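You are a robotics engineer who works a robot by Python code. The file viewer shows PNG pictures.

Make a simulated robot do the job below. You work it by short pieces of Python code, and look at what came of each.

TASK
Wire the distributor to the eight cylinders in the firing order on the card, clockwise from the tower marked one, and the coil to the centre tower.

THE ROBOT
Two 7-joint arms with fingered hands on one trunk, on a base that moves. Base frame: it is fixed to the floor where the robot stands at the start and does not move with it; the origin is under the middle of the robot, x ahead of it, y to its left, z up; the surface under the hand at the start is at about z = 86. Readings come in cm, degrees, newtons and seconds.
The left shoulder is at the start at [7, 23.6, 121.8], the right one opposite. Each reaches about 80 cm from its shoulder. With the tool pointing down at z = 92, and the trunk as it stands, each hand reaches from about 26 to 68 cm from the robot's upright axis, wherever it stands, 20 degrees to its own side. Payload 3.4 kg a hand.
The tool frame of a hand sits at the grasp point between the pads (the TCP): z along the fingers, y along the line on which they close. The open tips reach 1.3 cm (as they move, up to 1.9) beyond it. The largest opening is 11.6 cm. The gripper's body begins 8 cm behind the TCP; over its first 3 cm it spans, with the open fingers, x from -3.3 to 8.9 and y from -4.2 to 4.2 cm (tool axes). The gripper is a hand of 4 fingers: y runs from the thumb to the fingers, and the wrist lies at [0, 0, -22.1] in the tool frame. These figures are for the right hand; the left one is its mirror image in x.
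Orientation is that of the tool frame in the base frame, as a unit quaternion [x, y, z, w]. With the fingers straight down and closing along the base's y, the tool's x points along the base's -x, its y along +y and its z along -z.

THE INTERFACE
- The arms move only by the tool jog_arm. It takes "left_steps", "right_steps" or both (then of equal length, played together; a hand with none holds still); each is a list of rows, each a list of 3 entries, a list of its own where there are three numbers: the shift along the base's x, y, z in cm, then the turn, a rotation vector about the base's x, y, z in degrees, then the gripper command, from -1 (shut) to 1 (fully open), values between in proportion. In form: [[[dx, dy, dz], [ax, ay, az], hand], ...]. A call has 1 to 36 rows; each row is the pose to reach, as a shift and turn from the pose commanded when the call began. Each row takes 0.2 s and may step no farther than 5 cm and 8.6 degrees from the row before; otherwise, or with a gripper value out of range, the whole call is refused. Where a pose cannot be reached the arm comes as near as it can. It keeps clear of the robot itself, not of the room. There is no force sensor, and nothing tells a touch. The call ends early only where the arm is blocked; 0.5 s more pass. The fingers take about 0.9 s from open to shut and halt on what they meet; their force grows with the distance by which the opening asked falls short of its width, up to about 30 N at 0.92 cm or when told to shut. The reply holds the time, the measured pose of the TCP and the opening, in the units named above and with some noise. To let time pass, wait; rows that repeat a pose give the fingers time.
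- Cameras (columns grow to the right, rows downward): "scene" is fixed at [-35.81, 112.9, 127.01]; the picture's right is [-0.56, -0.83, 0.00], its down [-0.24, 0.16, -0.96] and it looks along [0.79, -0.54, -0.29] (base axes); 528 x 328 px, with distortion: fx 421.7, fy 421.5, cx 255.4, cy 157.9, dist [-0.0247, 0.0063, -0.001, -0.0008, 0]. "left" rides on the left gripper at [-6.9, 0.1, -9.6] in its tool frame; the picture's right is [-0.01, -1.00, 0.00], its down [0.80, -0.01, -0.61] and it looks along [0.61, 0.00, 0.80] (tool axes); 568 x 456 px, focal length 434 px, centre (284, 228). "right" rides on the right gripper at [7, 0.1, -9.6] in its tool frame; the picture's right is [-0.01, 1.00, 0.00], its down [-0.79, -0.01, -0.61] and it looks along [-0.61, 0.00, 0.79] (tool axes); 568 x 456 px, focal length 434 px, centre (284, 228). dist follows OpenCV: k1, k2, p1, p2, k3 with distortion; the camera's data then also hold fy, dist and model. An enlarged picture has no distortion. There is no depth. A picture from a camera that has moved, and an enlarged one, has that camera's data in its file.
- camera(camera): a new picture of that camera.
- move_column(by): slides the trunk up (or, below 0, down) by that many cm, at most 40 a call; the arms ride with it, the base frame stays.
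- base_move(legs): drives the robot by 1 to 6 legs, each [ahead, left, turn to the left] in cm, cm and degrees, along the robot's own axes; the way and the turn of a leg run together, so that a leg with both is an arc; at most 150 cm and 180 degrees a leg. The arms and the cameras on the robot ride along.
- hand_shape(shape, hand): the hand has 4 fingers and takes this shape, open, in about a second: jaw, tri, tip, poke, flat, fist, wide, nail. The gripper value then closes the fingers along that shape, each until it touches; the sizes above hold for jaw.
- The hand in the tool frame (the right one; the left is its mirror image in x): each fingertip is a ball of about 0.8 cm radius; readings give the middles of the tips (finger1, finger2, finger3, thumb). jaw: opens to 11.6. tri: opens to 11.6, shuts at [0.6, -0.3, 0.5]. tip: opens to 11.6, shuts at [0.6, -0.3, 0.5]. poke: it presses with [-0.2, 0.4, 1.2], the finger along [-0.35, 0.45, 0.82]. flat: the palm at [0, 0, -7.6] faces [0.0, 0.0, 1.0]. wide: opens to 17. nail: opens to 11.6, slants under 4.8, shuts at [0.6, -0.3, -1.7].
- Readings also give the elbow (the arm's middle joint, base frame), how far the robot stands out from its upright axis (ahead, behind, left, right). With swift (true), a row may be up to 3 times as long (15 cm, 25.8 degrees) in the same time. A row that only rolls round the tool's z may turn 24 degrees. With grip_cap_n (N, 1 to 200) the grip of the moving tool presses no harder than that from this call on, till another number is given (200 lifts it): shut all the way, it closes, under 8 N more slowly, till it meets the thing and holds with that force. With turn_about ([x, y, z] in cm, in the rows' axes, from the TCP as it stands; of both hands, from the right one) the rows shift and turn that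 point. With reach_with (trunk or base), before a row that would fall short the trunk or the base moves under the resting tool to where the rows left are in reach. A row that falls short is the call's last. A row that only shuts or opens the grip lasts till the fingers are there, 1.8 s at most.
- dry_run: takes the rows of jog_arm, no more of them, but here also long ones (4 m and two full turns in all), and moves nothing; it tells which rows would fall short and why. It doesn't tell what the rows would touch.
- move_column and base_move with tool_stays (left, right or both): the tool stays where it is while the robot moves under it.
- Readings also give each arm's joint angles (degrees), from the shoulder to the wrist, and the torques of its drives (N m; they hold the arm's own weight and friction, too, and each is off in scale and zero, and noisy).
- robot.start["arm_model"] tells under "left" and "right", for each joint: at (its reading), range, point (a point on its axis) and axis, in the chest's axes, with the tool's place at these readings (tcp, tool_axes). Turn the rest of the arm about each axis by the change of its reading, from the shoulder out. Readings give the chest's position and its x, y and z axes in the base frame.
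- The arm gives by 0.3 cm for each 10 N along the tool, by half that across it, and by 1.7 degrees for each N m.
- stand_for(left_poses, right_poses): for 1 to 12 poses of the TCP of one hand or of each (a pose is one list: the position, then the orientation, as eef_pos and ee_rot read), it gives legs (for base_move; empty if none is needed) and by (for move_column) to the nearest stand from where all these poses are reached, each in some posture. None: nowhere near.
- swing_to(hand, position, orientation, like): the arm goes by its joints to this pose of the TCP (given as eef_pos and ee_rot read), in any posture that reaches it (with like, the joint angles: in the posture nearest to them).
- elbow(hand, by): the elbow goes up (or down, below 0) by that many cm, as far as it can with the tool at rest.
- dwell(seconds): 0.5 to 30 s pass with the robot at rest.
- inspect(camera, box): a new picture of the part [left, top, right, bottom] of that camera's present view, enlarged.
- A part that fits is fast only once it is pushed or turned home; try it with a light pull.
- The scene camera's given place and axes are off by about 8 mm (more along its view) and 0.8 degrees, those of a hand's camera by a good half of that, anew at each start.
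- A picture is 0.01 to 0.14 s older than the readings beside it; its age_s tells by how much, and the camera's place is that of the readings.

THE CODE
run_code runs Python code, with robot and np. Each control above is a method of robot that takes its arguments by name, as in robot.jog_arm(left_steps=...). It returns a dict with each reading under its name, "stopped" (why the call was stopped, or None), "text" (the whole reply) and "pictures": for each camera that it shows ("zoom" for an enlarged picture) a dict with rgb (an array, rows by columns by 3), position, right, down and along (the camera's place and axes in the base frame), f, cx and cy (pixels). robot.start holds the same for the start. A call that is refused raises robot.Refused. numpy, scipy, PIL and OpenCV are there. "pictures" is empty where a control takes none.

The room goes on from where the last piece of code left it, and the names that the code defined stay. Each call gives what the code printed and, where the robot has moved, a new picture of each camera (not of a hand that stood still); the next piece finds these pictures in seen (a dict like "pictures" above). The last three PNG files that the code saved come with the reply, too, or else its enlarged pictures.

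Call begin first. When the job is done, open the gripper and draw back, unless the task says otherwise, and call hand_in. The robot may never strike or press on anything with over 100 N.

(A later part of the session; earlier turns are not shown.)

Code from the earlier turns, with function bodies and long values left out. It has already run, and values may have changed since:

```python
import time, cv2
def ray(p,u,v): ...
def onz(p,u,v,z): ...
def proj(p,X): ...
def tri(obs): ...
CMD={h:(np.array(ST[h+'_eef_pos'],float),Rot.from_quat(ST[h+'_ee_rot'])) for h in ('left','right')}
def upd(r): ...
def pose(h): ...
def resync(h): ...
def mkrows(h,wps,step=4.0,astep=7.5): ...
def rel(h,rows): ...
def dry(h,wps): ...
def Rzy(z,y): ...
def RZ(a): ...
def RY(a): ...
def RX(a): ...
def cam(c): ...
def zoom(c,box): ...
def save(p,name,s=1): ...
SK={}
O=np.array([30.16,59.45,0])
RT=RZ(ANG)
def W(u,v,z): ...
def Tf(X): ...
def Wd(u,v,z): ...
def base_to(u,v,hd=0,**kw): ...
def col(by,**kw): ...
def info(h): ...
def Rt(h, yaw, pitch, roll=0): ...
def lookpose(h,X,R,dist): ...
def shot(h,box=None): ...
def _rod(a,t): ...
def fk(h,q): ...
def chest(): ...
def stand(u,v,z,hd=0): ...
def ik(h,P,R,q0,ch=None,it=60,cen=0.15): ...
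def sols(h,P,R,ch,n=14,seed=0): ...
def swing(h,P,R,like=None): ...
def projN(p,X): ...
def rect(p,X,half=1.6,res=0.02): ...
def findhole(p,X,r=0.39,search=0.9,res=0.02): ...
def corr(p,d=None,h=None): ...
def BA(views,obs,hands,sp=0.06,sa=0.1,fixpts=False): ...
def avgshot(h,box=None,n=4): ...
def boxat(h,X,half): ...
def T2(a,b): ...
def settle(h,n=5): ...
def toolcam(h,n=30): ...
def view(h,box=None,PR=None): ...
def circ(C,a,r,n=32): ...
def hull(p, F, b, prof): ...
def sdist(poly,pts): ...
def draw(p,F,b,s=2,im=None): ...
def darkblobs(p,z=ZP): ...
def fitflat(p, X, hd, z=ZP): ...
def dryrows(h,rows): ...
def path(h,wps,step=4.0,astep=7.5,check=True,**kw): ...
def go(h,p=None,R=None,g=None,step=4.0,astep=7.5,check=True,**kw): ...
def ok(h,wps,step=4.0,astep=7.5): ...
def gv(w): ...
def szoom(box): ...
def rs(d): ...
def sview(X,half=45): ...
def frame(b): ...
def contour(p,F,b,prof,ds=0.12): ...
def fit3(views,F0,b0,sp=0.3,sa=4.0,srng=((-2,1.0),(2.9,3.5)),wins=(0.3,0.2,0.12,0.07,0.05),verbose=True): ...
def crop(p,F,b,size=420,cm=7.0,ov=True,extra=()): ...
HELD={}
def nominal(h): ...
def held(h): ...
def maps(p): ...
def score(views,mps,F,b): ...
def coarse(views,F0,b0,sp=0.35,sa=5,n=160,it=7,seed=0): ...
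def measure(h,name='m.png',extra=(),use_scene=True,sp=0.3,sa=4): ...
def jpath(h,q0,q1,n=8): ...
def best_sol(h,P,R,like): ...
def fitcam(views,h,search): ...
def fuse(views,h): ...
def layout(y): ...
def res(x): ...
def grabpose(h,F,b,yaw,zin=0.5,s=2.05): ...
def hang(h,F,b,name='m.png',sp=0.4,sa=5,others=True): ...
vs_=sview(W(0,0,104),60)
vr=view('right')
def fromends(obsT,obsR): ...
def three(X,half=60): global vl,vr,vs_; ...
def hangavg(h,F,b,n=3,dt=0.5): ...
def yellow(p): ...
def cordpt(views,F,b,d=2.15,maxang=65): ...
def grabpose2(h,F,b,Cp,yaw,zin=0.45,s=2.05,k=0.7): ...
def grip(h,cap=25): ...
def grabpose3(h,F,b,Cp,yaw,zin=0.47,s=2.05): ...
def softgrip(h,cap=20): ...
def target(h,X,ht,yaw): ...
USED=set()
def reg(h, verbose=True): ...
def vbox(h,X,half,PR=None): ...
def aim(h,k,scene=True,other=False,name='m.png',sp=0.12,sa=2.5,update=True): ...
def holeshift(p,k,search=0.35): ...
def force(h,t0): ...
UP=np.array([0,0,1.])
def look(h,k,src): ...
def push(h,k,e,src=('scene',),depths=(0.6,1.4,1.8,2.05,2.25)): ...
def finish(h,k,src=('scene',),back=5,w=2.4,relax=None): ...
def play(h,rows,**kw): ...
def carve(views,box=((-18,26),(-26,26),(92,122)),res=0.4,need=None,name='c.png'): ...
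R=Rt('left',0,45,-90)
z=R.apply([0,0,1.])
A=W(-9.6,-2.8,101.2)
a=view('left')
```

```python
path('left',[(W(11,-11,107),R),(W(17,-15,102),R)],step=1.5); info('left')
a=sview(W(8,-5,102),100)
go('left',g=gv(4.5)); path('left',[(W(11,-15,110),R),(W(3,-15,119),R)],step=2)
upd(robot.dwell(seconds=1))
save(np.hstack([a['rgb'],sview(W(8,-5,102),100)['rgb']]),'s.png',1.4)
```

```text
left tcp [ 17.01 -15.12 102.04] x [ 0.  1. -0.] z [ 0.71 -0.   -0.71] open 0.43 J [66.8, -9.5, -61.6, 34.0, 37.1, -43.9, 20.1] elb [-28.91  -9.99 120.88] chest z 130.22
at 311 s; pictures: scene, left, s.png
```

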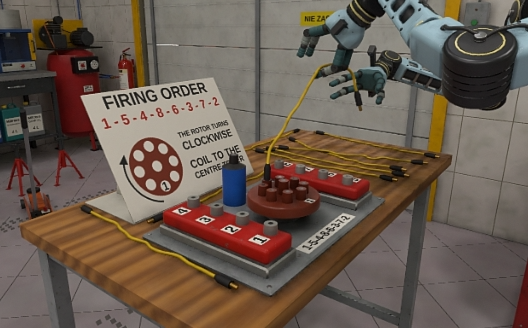

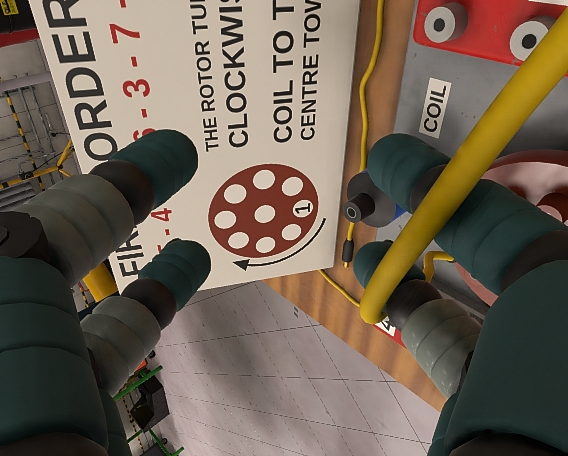

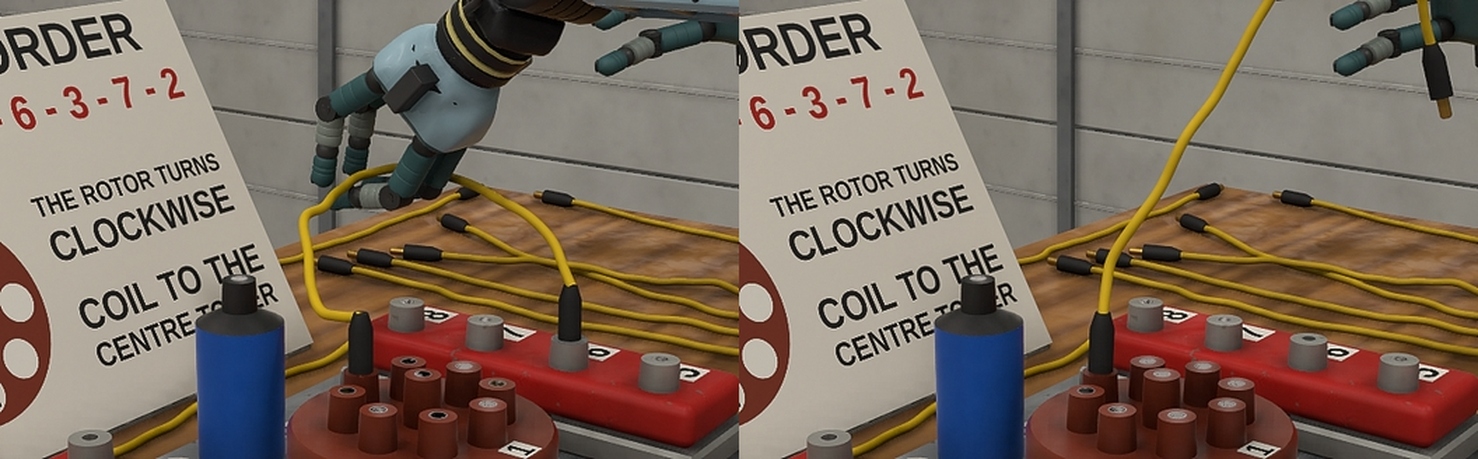

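```python
USED.discard('c6'); info('left'); info('right')
upd(robot.dwell(seconds=2))
save(crop(sview(SK['N']+[0,0,1],44),SK['N'],UP),'m.png')
three(W(0,-15,113),70)
```

```text
left tcp [  2.86 -15.06 118.96] x [-0.  1. -0.] z [ 0.71 -0.   -0.71] open 4.53 J [67.2, 18.6, -56.2, 99.9, 40.2, -83.7, 39.4] elb [-34.06   2.66 121.24] chest z 130.37
right tcp [  1.99 -35.98 110.02] x [0.   0.26 0.97] z [ 0.    0.97 -0.26] open 11.52 J [1.1, 37.4, 5.8, 106.4, 104.1, -67.2, 26.5] elb [-24.91 -70.82 108.72] chest z 130.37
at 315 s; pictures: scene, m.png, h.png
```

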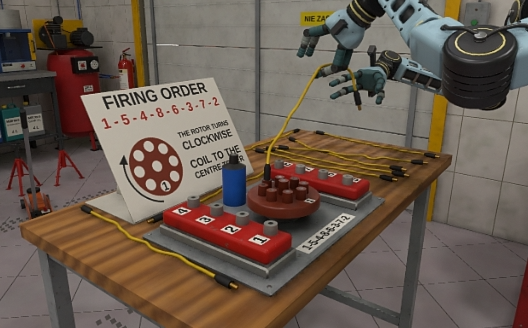

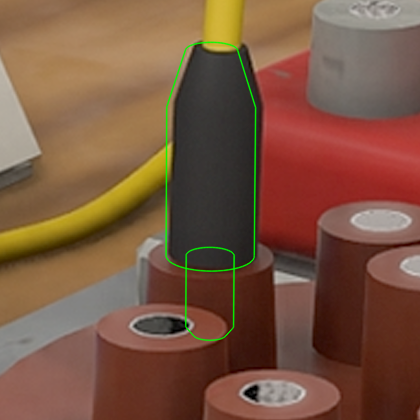

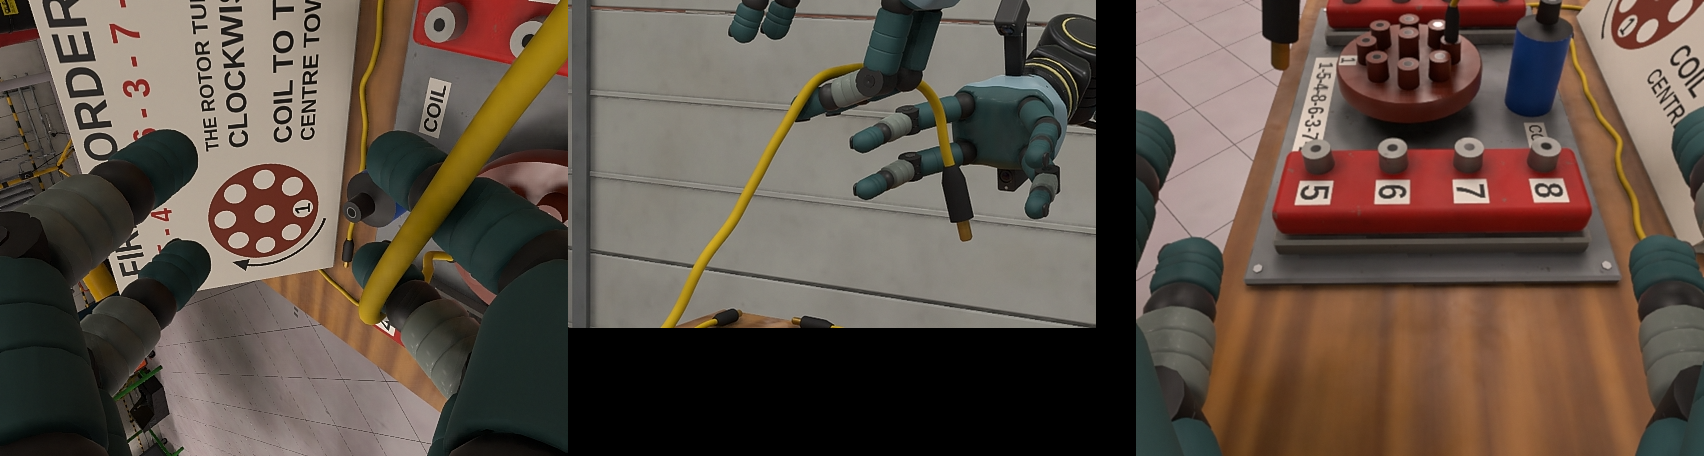

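```python
Tt,e=tri([(vs_,398,239),(vr,145,68)]); print(Tf(Tt),e)
bh=Wd(0.2,0.1,0.97); bh/=np.linalg.norm(bh); Fh=Tt+1.4*bh
Pg,Rg,zg=grabpose('right',Fh,UP,90)
go('right',Pg-zg*7,Rg,g=gv(4.0),step=2); info('right')
Fh,bh=hang('right',Fh,bh,sp=0.3,sa=8)
Fh,bh=hangavg('right',Fh,bh,2)
Cp,q=cordpt([view('right'),sview(Fh+3*bh,44)],Fh,bh,d=2.25); off=RT.inv().apply(Cp-Fh-5.85*bh); print(off,q)
```

```text
[ -4.31 -25.35 107.57] [0.017108636389836063, 0.017108636389834373]
right tcp [ -4.23 -32.73 112.86] x [-0.  0.  1.] z [ 0.  1. -0.] open 3.85 J [-9.2, 26.4, 7.7, 117.2, 108.2, -61.3, 20.8] elb [-30.61 -68.62 105.69] chest z 130.37
fit n [138, 144] med cm 0.011
hang score 10.0 [ -4.56 -24.96 108.96] [0.27 0.12 0.95]
fit n [138, 144] med cm 0.012
hang score 9.8 [ -4.19 -25.12 108.97] [0.25 0.13 0.96]
fit n [138, 144] med cm 0.009
hang score 9.7 [ -4.2  -25.02 108.92] [0.25 0.13 0.96]
[-0.03  0.09 -0.01] 0.27574640148750335
at 320 s; pictures: scene, right, m.png, h.png
```

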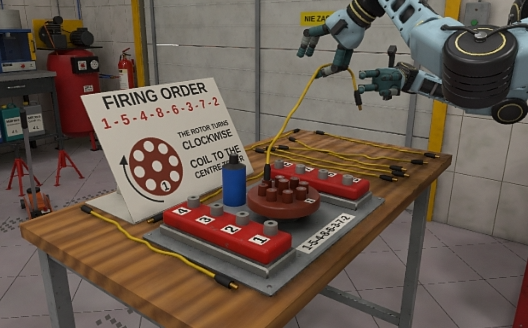

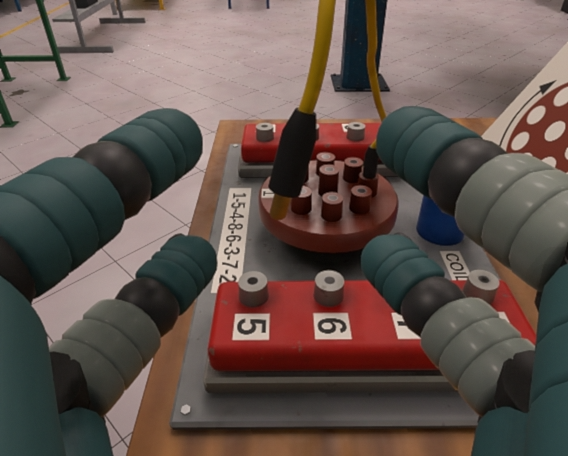

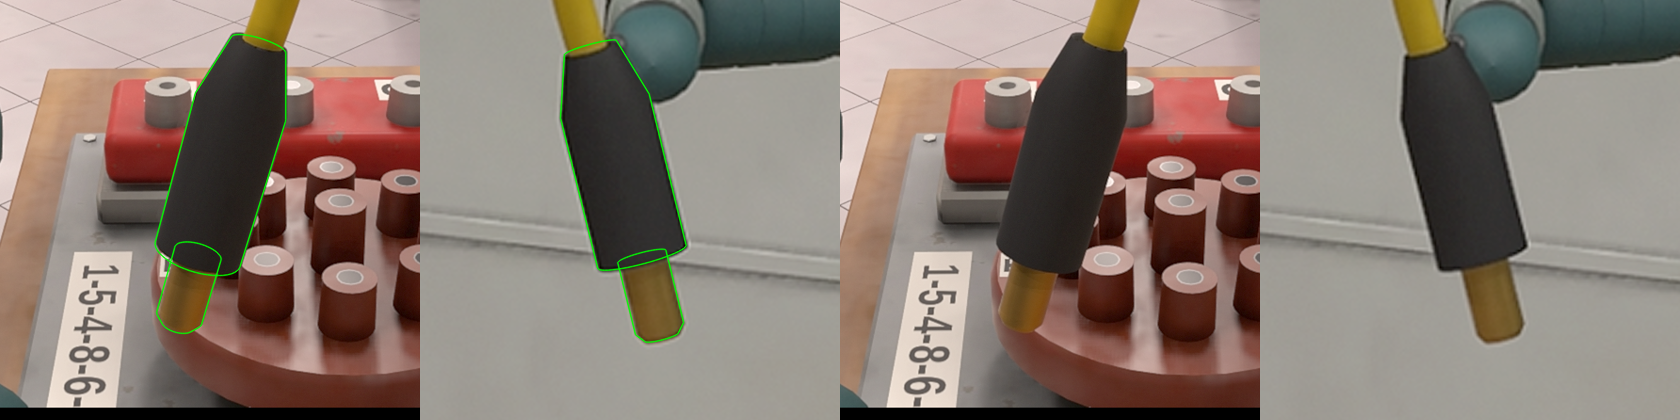

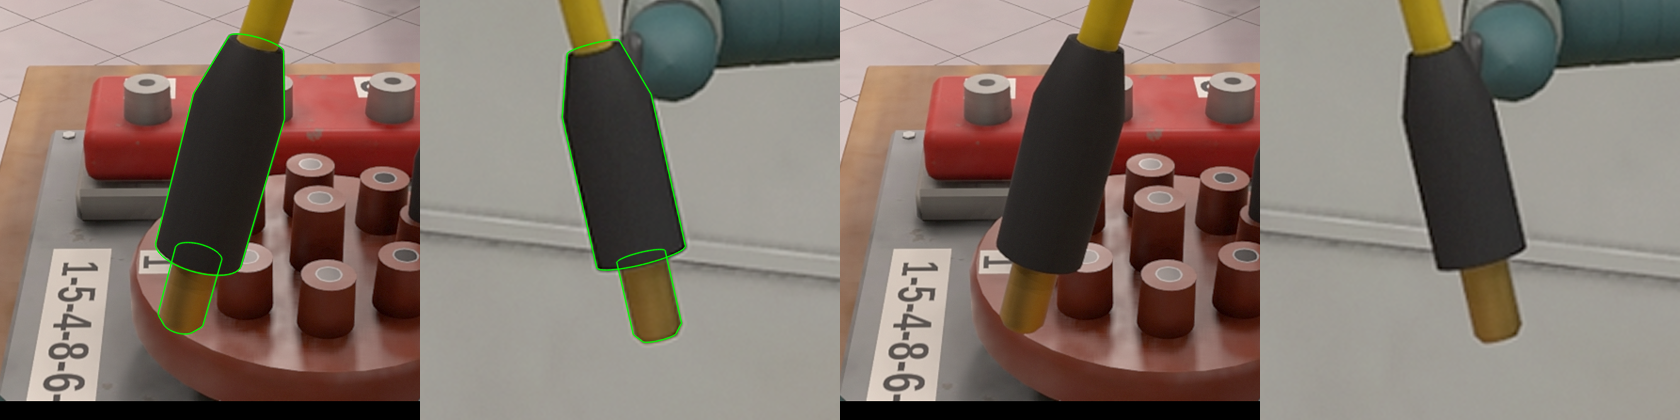

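```python
def take(h,F,b,Cp,yaw,name='m.png',zin=0.47,d0=4):
    Pg,Rg,zg=grabpose3(h,F,b,Cp,yaw,zin=zin)
    path(h,[(Pg-zg*d0,Rg,gv(3.4)),(Pg,Rg)],step=1.5,astep=6)
    go(h,g=gv(2.6)); go(h,g=gv(2.0)); upd(robot.dwell(seconds=0.5))
    v=vbox(h,F+1.2*b,120); a=softgrip(h,22); v2=vbox(h,F+1.2*b,120)
    HELD[h]=(Rg.inv().apply(F-Pg),Rg.inv().apply(b))
    save(np.hstack([crop(x,F,b,cm=9) for x in (v,v2,sview(F+b,44))]),name); return a
Fh=Fh+Wd(-0.08,0,0); Cp=Cp+Wd(-0.08,0,0)
print(take('right',Fh,bh,Cp,90)); info('right')
```

```text
gap plug 2.65 gap cord 1.74 mid 0.05
gap plug 2.43 gap cord 1.74 mid -0.04
True
right tcp [ -3.21 -24.98 112.83] x [0.24 0.15 0.96] z [-0.03  0.99 -0.15] open 0.0 J [7.0, 29.9, -9.6, 113.8, 94.4, -54.9, 49.3] elb [-24.34 -66.19 107.01] chest z 130.37
at 326 s; pictures: scene, right, m.png
```

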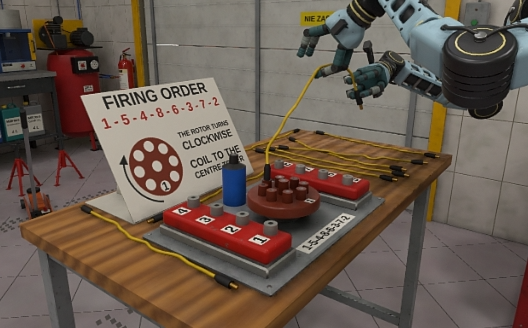

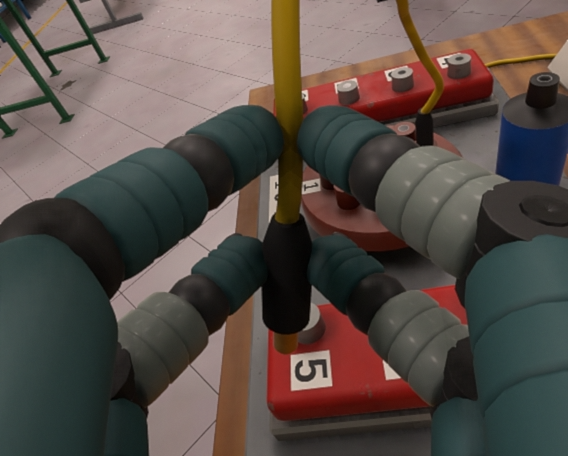

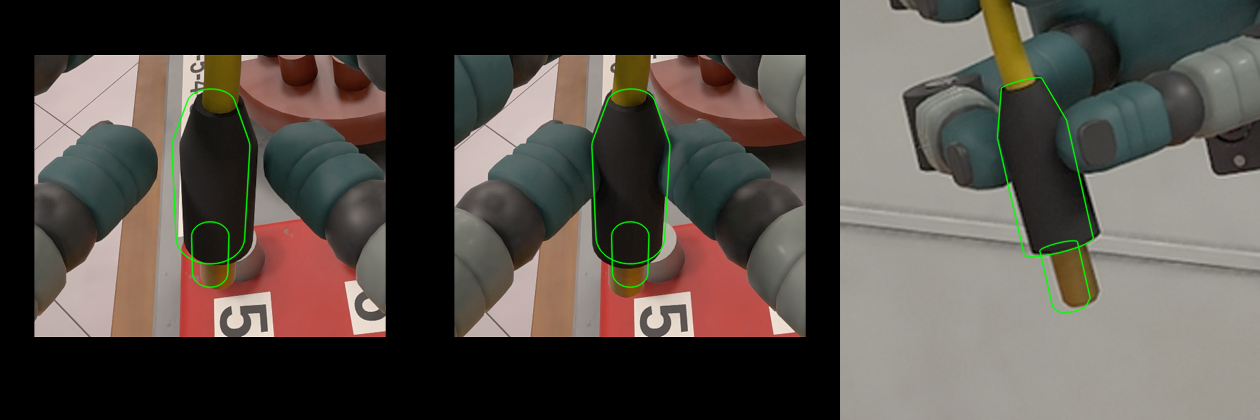

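```python
go('left',W(5,-10.5,115.5),R,step=1.5)
go('left',g=1)
go('left',W(3,-10,116),Rt('left',0,25,-90),step=1.5,astep=4); info('left')
save(sview(W(2,-12,110),90),'s.png',1.5)
```

```text
left tcp [  2.97  -9.99 115.92] x [ 0.  1. -0.] z [ 0.42 -0.   -0.91] open 11.57 J [73.3, 14.4, -54.6, 78.7, 54.0, -93.5, 26.0] elb [-32.14   1.29 124.33] chest z 130.37
at 331 s; pictures: scene, left, s.png
```

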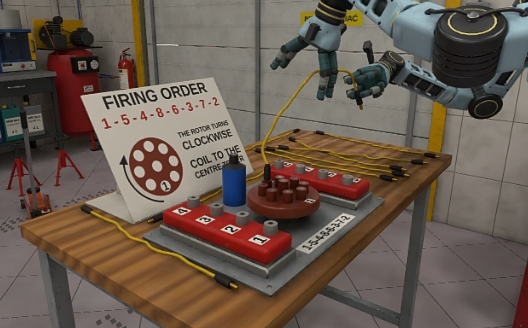

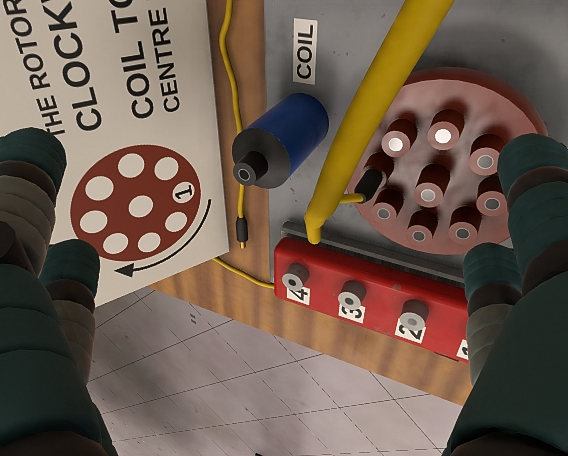

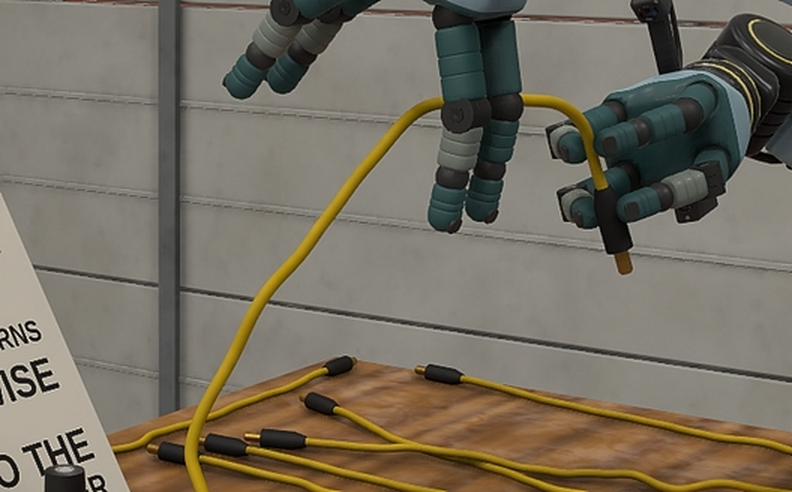

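```python
go('left',W(1,-8,126),Rt('left',0,30,-90),step=2); 
path('right',[(W(8,-24,110),Rt('right',90,90))],step=2,astep=4)
go('left',W(-14,-4,116),Rt('left',0,70,0),step=3); info('left')
path('right',[(W(9,-18,103),Rt('right',90,90)),target('right',SK['c6'],2,90)],step=1.5,astep=4); info('right')
e,F,b=aim('right','c6',sp=0.25,sa=4)
save(sview(W(5,-5,102),100),'s.png',1.4)
```

```text
Traceback (most recent call last):
  File "code75", line 4, in <module>
    go('left',W(-14,-4,116),Rt('left',0,70,0),step=3); info('left')
    ~~^^^^^^^^^^^^^^^^^^^^^^^^^^^^^^^^^^^^^^^^^^^^^^^
  File "code25", line 17, in go
    return path(h,[(p,R,g)],step,astep,check,**kw)
  File "code25", line 10, in path
    if not o: raise RuntimeError('dry: '+t[:330])
              ^^^^^^^^^^^^^^^^^^^^^^^^^^^^^^^^^^^
RuntimeError: dry: left hand would fall short: row 13 (row 13: joint 4 at its end (1 is at the shoulder); short by 0.8 cm and 4.0 degrees; the last pose is in reach with the trunk moved by 5.0 cm; with reach_with the robot looks for a place from which the rows are in reach)
at 334 s; pictures: scene, right, left
```

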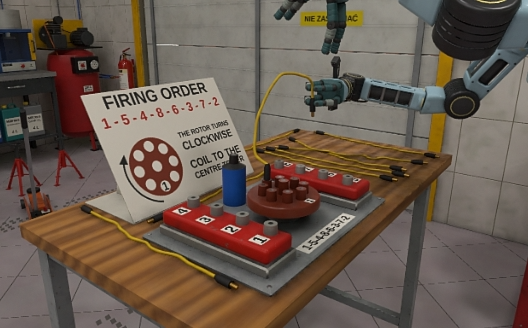

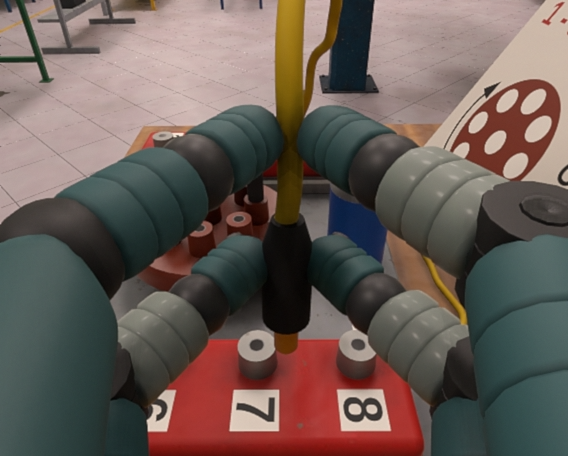

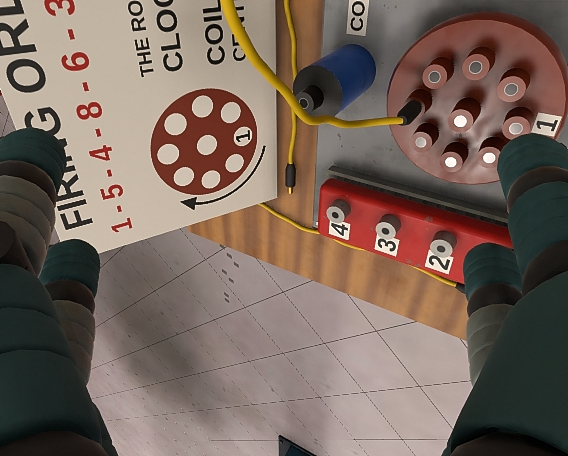

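```python
path('right',[(W(9,-18,103),Rt('right',90,90)),target('right',SK['c6'],2,90)],step=1.5,astep=4); info('right')
e,F,b=aim('right','c6',sp=0.25,sa=4)
save(np.hstack([cv2.resize(sview(W(5,-5,102),100)['rgb'],(734,456)),view('left')['rgb']]),'s.png')
```

```text
right tcp [ -0.78 -15.74 101.29] x [-0.01  0.02  1.  ] z [-0.    1.   -0.02] open 0.0 J [13.2, 7.5, -14.1, 79.2, 98.7, -53.1, 0.8] elb [-25.79 -55.35 104.27] chest z 130.18
right reg ['coil'] [-0.05  0.04  0.02] [ 0.01 -0.    0.04] res 0.1
right c6 score 4.3 tip-hole [-0.12 -0.26  1.94] tilt [0.26 6.19] inhand [-1.97 -0.1   0.58]
at 338 s; pictures: scene, right, m.png, s.png
```

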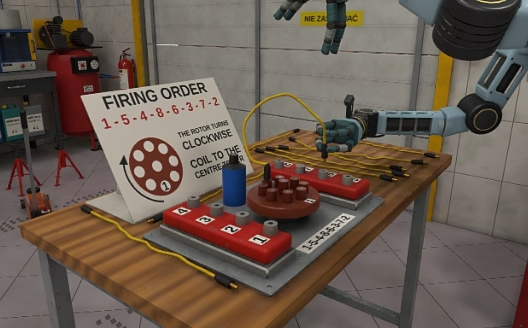

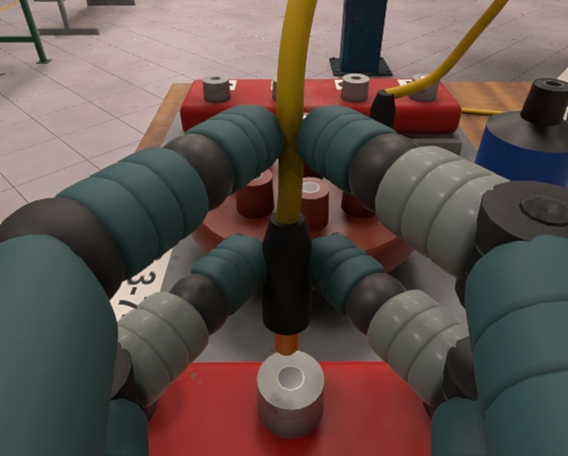

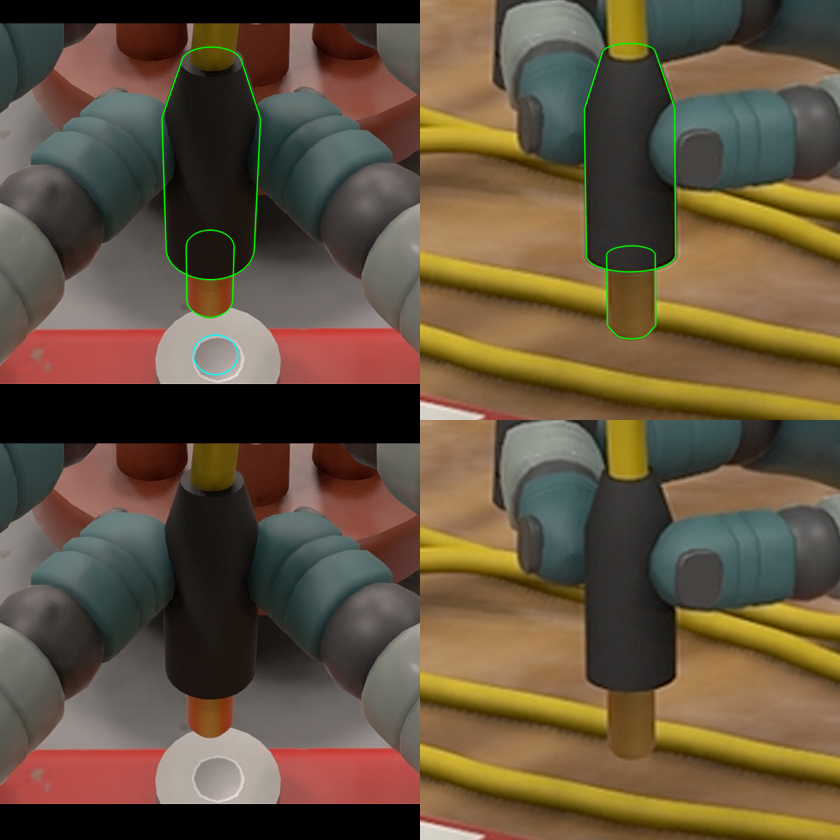

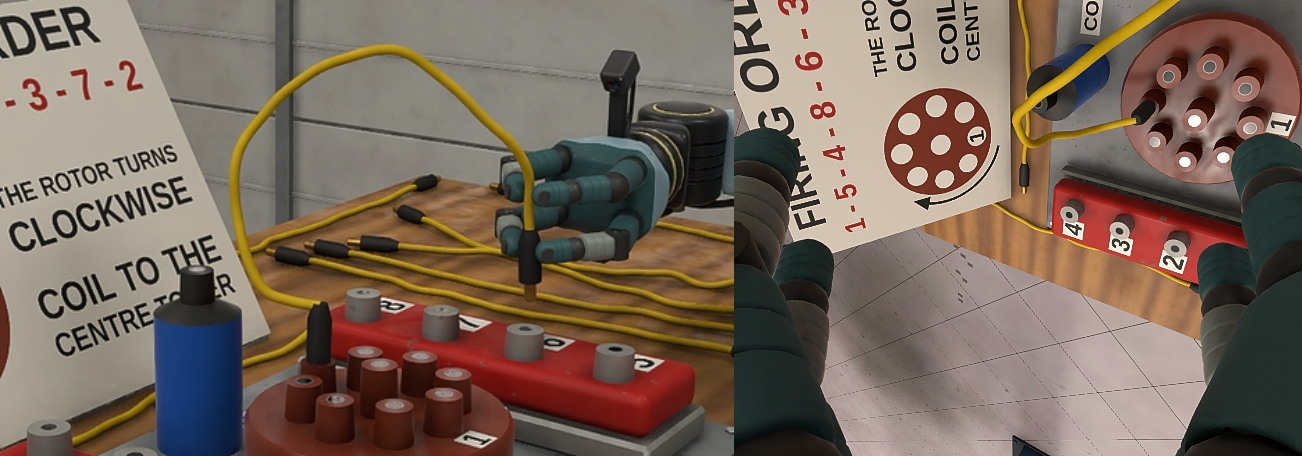

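```python
path('right',[target('right',SK['c6'],1.2,90)],step=1,astep=3)
e,F,b=aim('right','c6')
path('right',[target('right',SK['c6'],0.35,90)],step=1)
e,F,b=aim('right','c6')
```

```text
right reg ['c6'] [-0.08  0.03  0.02] [0.   0.01 0.  ] res 0.1
right c6 score 4.2 tip-hole [-0.03 -0.08  1.26] tilt [-0.04 -0.07] inhand [-1.91 -0.13  0.5 ]
right reg: none
right c6 score 5.2 tip-hole [ 0.03 -0.08  0.35] tilt [ 0.12 -0.7 ] inhand [-1.9  -0.09  0.38]
at 340 s; pictures: scene, right, m.png
```

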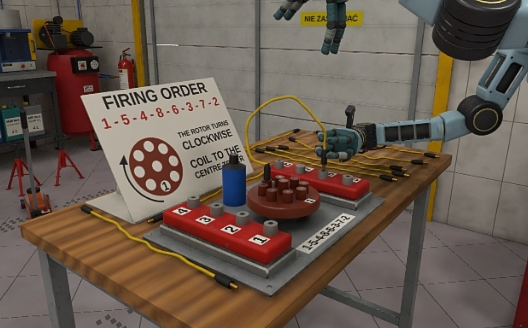

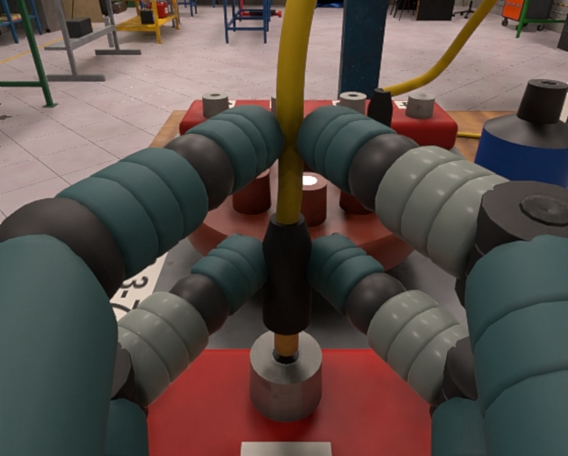

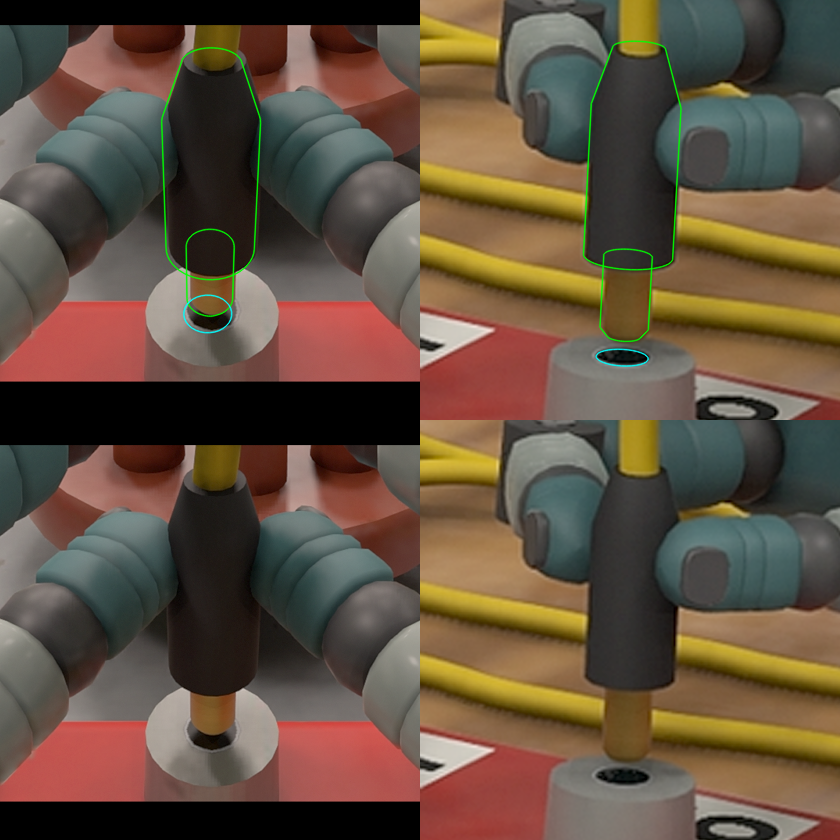

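```python
push('right','c6',np.array([0.0,-0.08,0.36]))
```

```text
0.6 [ 0.03 -0.03  0.12] [-0.2  0.5  4.7]
1.4 [-0.05  0.07  0.45] [ 0.5  0.3 11.3]
1.8 [0.04 0.1  0.45] [ 0.6  1.1 12.9]
2.05 [-0.05 -0.07  0.62] [ 0.9  0.7 15.2]
2.25 [-0.06 -0.08  0.79] [ 2.6  0.8 19.8]
at 345 s; pictures: scene, right, m.png
```

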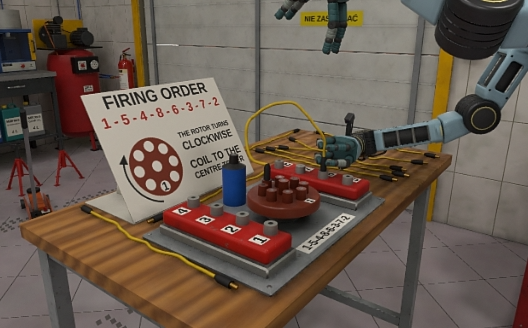

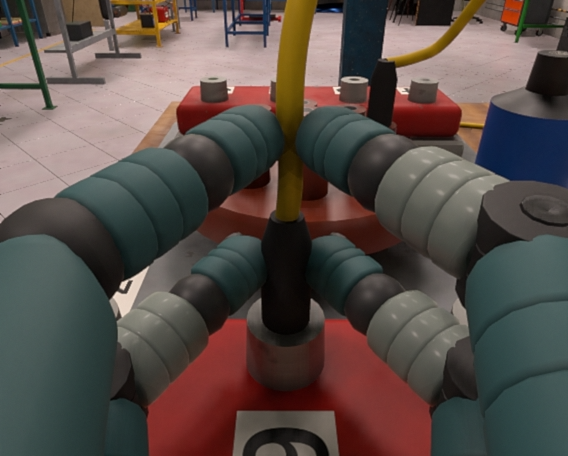

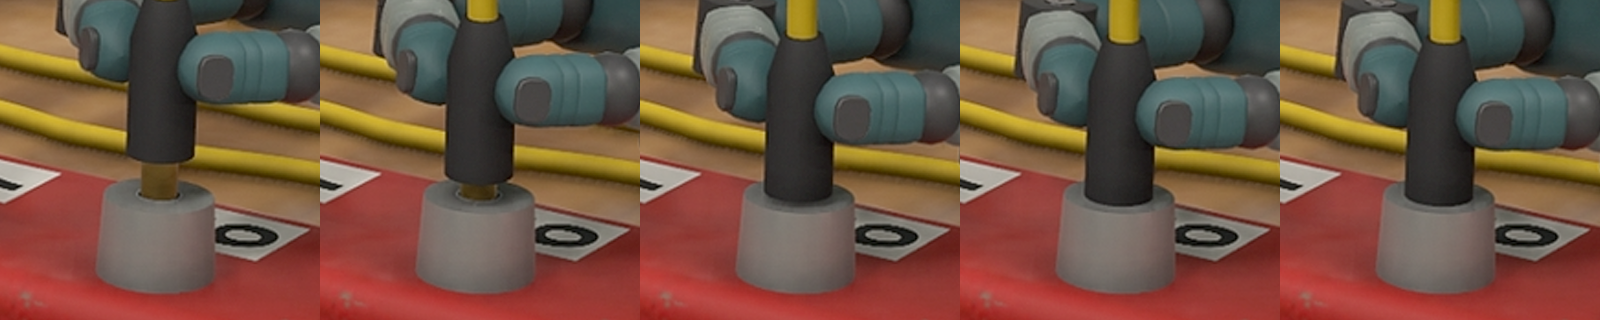

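```python
finish('right','c6',relax=0.75)
go('right',W(2,-33,108),Rt('right',90,80),g=1)
upd(robot.dwell(seconds=2))
Q=carve([sview(W(5,-3,102),100),view('left'),view('right')],need=3)
```

```text
pull [ 0.05 -0.02 -0.15] [ -1.   -0.8 -11.7]
at 354 s; pictures: scene, right, f.png, c.png
```

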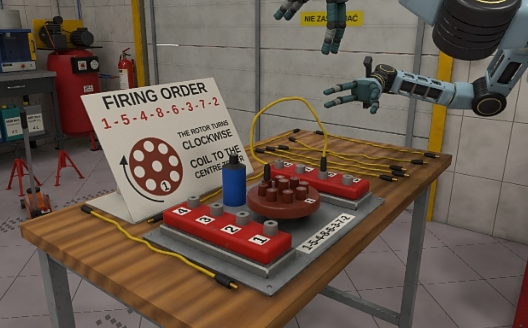

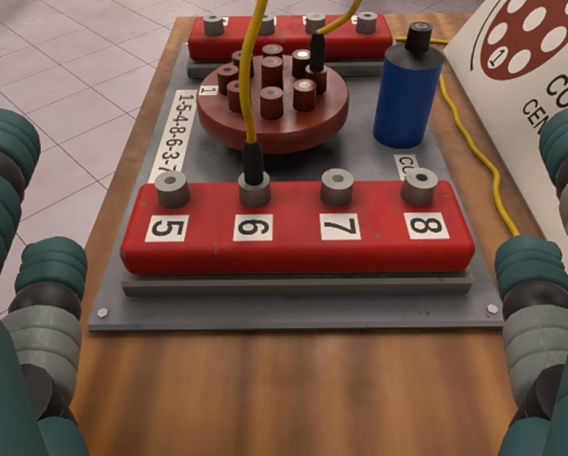

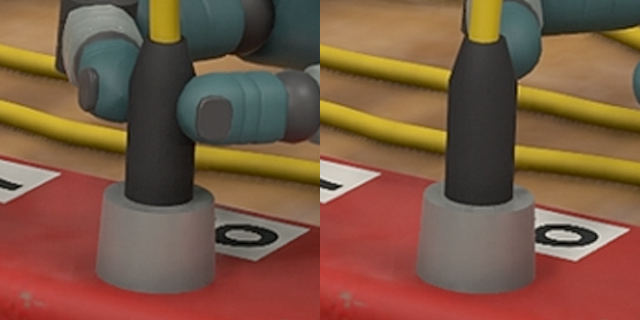

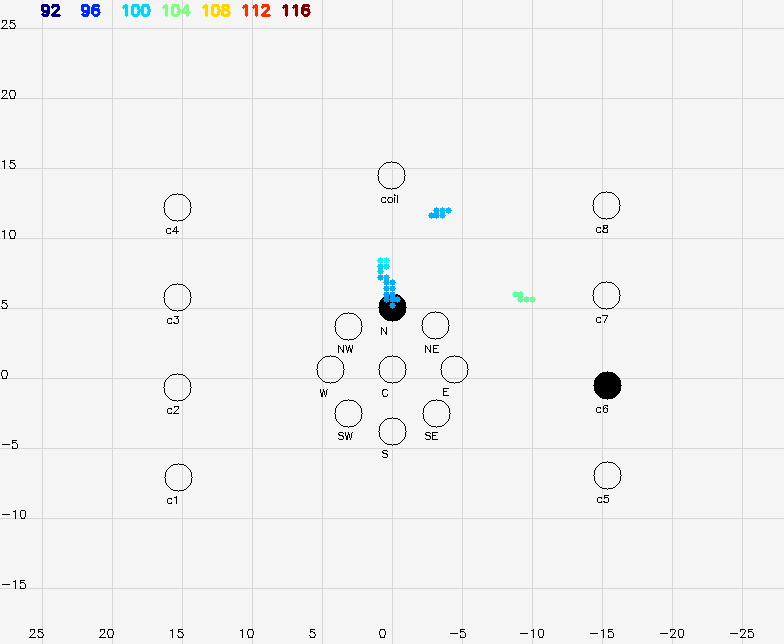

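```python
info('right'); info('left')
for st in [None,(-50,-36,128,10),(-48,-30,128,0)]:
  ch=chest() if st is None else stand(*st); print(st)
  for h,name,Pq,Rq in [('right','pick',W(-6,-39,87.5),Rt('right',0,0)),('right','pickup',W(-3,-39,105),Rt('right',20,20)),('right','hang',W(-5,-32,133),Rt('right',90,90)),('right','c8',W(12.2,-16,98),Rt('right',90,90)),('left','take',W(-6,-19,106),Rt('left',0,90)),('left','NW',W(3.2,3.1,99),Rt('left',0,90))]:
    like={'right':[30,15,-30,90,60,-80,90],'left':[10,20,-20,100,20,-30,90]}[h]
    q,e,m,pts=ik(h,Pq,Rq,like,ch,it=80,cen=0.4); print('  ',name,q.round(0),round(e,1),round(m),Tf(pts[3]))
```

```text
right tcp [  2.03 -33.07 107.88] x [0.   0.17 0.98] z [ 0.    0.98 -0.17] open 11.58 J [2.6, 32.7, 1.1, 101.9, 105.2, -63.6, 20.2] elb [-25.26 -68.95 107.36] chest z 130.16
left tcp [  0.9   -8.05 125.97] x [-0.  1.  0.] z [ 0.5   0.   -0.87] open 11.57 J [81.9, 18.7, -50.2, 83.7, 59.7, -99.4, 26.6] elb [-33.18   3.52 128.03] chest z 130.16
None
   pick [   4.    6.  -12.  105.    6. -108.  128.] 0.0 7 [-29.74 -56.97 103.09]
   pickup [ 39.  54. -45. 131.  50. -99. 152.] 0.0 13 [-14.43 -70.63 117.6 ]
   hang [ 18.  34.  10. 129. 100. -64.  64.] 0.0 15 [-19.55 -67.19 109.6 ]
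   c8 [ 56.   1.  13.   3.  91. -70. -33.] 1.9 1 [-12.15 -48.12 117.29]
   take [-17.  -2. -28. 115. -13. -10.  93.] 0.0 21 [-58.51 -18.21 103.36]
   NW [ 28.  31. -48.  71.  53.  16.  80.] 0.0 54 [-47.61   2.57 109.37]
(-50, -36, 128, 10)
   pick [  22.   14.  -37.   97.   25. -106.  140.] 0.0 9 [-26.28 -61.02 103.9 ]
   pickup [ 64.  42. -68. 121.  58. -94. 151.] 0.0 21 [-16.3  -70.75 119.42]
   hang [ 37.  26. -11. 118. 100. -64.  62.] 0.0 26 [-20.37 -66.81 109.92]
   c8 [ 48. -10. -10.  25.  98. -64. -18.] 4.4 13 [-18.68 -49.52 111.97]
   take [-31.  -5. -20. 129. -27. -10. 102.] 0.0 15 [-58.46 -17.11 103.44]
   NW [ -4.  33. -11.  95.  47.   6.  74.] 0.0 49 [-48.91   2.49 104.59]
(-48, -30, 128, 0)
   pick [  32.   22.  -53.   97.   39. -100.  142.] 0.0 15 [-25.87 -61.94 106.72]
   pickup [ 69.  42. -72. 121.  62. -89. 144.] 0.0 23 [-20.22 -69.9  120.7 ]
   hang [ 40.  23. -13. 113. 107. -70.  57.] 0.0 31 [-22.82 -63.79 110.23]
   c8 [ 47. -12. -16.  25.  99. -68. -17.] 4.7 11 [-19.88 -47.08 112.07]
   take [-49. -20. -22. 133.   5.   2.  56.] 0.0 3 [-58.39 -17.07 109.28]
   NW [-24.  19.   6. 110.  36.   3.  74.] 0.0 34 [-49.11   2.59 103.35]
at 354 s; pictures: none, as the robot has not moved
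```

```python
LIKE={'right':[30,20,-30,90,60,-70,80],'left':[20,20,-30,95,30,-40,90]}
def standscore(poses,st,show=False):
    ch=stand(*st); ms=[]
    for h,name,Pq,Rq in poses:
        q,e,m,pts=ik(h,Pq,Rq,LIKE[h],ch,it=30,cen=0.6); m=min(m,q[3]-25) if e<0.3 else -e; ms.append(m)
        if show: print('  ',h,name,q.round(0),round(e,1),round(m),Tf(pts[3]))
    return min(ms)+0.1*np.mean(ms)
def findstand(poses,lo,hi,n=120,seed=0):
    rs=np.random.RandomState(seed); lo,hi=np.array(lo,float),np.array(hi,float); X=lo+(hi-lo)*rs.rand(n,4); sc=np.array([standscore(poses,x) for x in X])
    for k in range(2):
        o=np.argsort(-sc)[:8]; X2=np.clip(X[o][rs.randint(0,8,n//3)]+rs.randn(n//3,4)*(hi-lo)*0.08,lo,hi); X=np.vstack([X,X2]); sc=np.r_[sc,[standscore(poses,x) for x in X2]]
    b=X[sc.argmax()]; print(b.round(0),round(sc.max(),1)); standscore(poses,b,True); return b
t=time.time()
PA=[('right','pick',W(-6,-39,87.5),Rt('right',0,0)),('right','hang',W(0,-30,140),Rt('right',80,90)),('left','take',W(1,-17,114),Rt('left',10,90))]
PB=[('right','c8',W(12.2,-16,98),Rt('right',78,90)),('left','NW',W(3.2,3.1,99),Rt('left',0,90))]
findstand(PA,(-60,-45,118,-10),(-36,-10,141,45)); findstand(PB,(-60,-45,118,-10),(-36,-10,141,45)); findstand(PA+PB,(-60,-45,118,-10),(-36,-10,141,45)); print(time.time()-t)
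```

```text
[-60. -38. 123.   1.] 26.2
   right pick [ 62.   3. -65.  56.  54. -91. 137.] 0.0 24 [-28.24 -59.83 110.6 ]
   right hang [ 81.   5. -27.  59. 100. -62.  50.] 0.0 28 [-25.49 -61.92 121.07]
   left take [ 13.   2. -14. 118. -32. -47. 118.] 0.0 25 [-44.81 -13.74  96.59]
[-46. -38. 118.  33.] 45.7
   right c8 [ 13.  18.  -7.  94.  92. -39.  23.] 0.0 41 [-15.79 -56.61  93.17]
   left NW [ 20.  25. -29.  96.  46. -12.  76.] 0.0 48 [-49.02  -0.02  95.13]
[-44. -18. 131.   5.] 22.4
   right pick [  7.  44. -32. 114.  41. -93. 134.] 0.0 22 [-29.1  -58.88 110.38]
   right hang [ 35.  35.   9. 118. 111. -75.  66.] 0.0 26 [-19.29 -56.07 114.07]
   left take [ -0.  -3. -59. 113. -79. -66. 152.] 0.0 20 [-38.     2.01 103.42]
   right c8 [ 26.   5. -10.  53. 104. -69. -13.] 0.0 28 [-21.12 -42.08 107.24]
   left NW [-26.  -2.  -7. 110.   6.   5.  80.] 0.0 21 [-48.88   3.8  104.7 ]
33.22412896156311
at 354 s; pictures: none, as the robot has not moved
```

```python
print(standscore(PA+PB,(-45,-23,131,10),True))
go('right',W(-2,-42,114),Rt('right',70,50))
base_to(-45,-23,10); info('left'); info('right')
print(ok('right',[(W(-5,-39,100),Rt('right',0,0))]))
print(ok('left',[(W(-12,4,112),Rt('left',0,80))]))
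```

```text
right pick [  1.  36. -26. 115.  33. -97. 135.] 0.0 18 [-28.49 -59.53 108.21]
   right hang [ 31.  36.  10. 124. 106. -70.  70.] 0.0 20 [-17.78 -59.15 113.9 ]
   left take [ -4.  -1. -54. 117. -76. -56. 149.] 0.0 22 [-42.11  -1.61 103.71]
   right c8 [ 23.   5.  -9.  55. 104. -64. -13.] 0.0 28 [-20.67 -44.58 107.09]
   left NW [-19.   7.  -9. 105.  12.   5.  82.] 0.0 30 [-48.94   3.26 104.42]
20.115160856692036
base [-45.03 -22.49] 10.1
left tcp [ 12.86  -6.04 125.94] x [0.25 0.97 0.  ] z [ 0.48 -0.12 -0.87] open 11.57 J [81.9, 18.7, -50.2, 83.5, 59.7, -99.4, 26.5] elb [-17.24  13.02 128.36] chest z 130.17
right tcp [  1.59 -38.29 114.07] x [0.37 0.53 0.76] z [ 0.43  0.63 -0.65] open 11.58 J [-17.8, 57.7, 25.7, 136.6, 83.6, -66.5, 74.8] elb [-31.53 -68.31 116.58] chest z 130.17
(True, 'every row is in reach')
(False, 'left hand would fall short: row 9, 10, 11, 12, 13, 14, 15 (row 9: joint 4 at its end (1 is at the shoulder); short by 1.8 cm and 6.0 degrees; the last pose is in reach with the trunk moved by 10.0 cm; with reach_with the robot looks for a place from which the rows are in reach)')
at 359 s; pictures: scene, right, left
```

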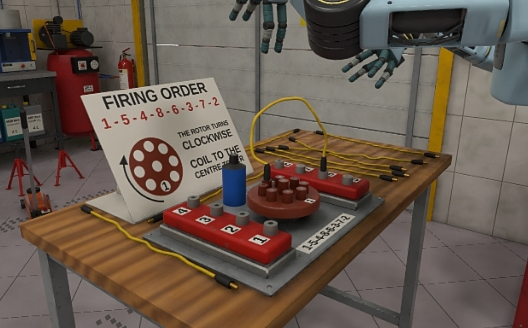

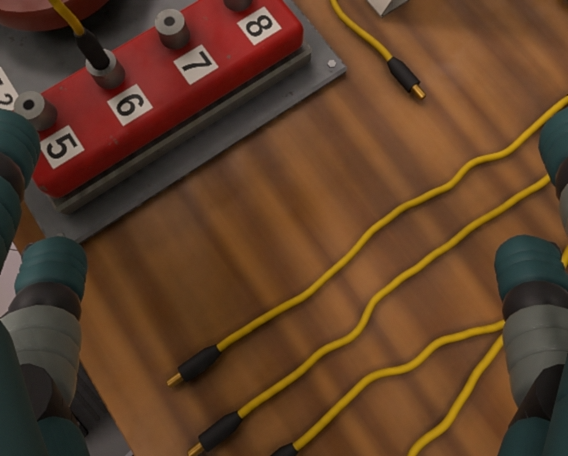

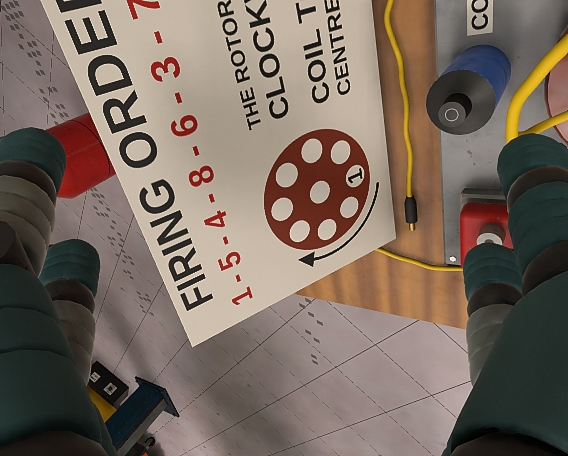

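```python
ZP=86.88; ZT=86.15
def hover(h,X,hd,ht=98):
    b=Wd(np.cos(np.radians(hd)),np.sin(np.radians(hd)),0); P=X+b*4.5; go(h,[P[0],P[1],ht],Rt(h,hd,0),g=gv(6))
    z=vbox(h,X,100); F,b,hd=fitflat(z,X,hd,ZP); save(crop(z,F,b),'f.png'); return F,b,hd
def tablepick(h,F,b,hd,z=87.55,w=2.6,cap=6,s=2.05):
    Pg=F+b*(s+1.9); Rg=Rt(h,hd,0)
    path(h,[([Pg[0],Pg[1],92],Rg,gv(w))]); path(h,[([Pg[0],Pg[1],88.4],Rg),([Pg[0],Pg[1],z],Rg)],step=1.5)
    print('z err',pose(h)[0][2]-z); go(h,g=gv(2.0)); v=vbox(h,F+1.2*b,120); a=grip(h,cap); v2=vbox(h,F+1.2*b,120)
    HELD[h]=(Rg.inv().apply(F-CMD[h][0]),Rg.inv().apply(b))
    go(h,[Pg[0],Pg[1],91],step=1); v3=vbox(h,held(h)[0]+1.2*b,120)
    save(np.hstack([crop(v,F,b),crop(v2,F,b),crop(v3,*held(h))]),'m.png'); return a
XB=onz(view('right'),198,364,ZP); print(Tf(XB))
F,b,hd=hover('right',XB,0); info('right')
print(tablepick('right',F,b,hd)); info('right')
```

```text
[ -7.87 -38.76  86.88]
plug [ -9.12 -38.54  86.88] hd 0.2 rms 0.42 off -1.17
right tcp [ -3.56 -39.05  97.87] x [ 1.  0. -0.] z [-0. -0. -1.] open 5.95 J [21.2, 50.5, -32.5, 124.0, 56.0, -105.4, 147.8] elb [-21.66 -63.01 113.78] chest z 130.16
z err -0.030000000000001137
gap plug 2.61 gap cord 1.81 mid 0.01
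True
right tcp [ -5.18 -38.54  90.86] x [1. 0. 0.] z [ 0. -0. -1.] open 0.06 J [14.2, 50.1, -38.0, 120.4, 47.5, -94.9, 146.8] elb [-23.94 -62.98 112.55] chest z 130.17
at 368 s; pictures: scene, right, f.png, m.png
```

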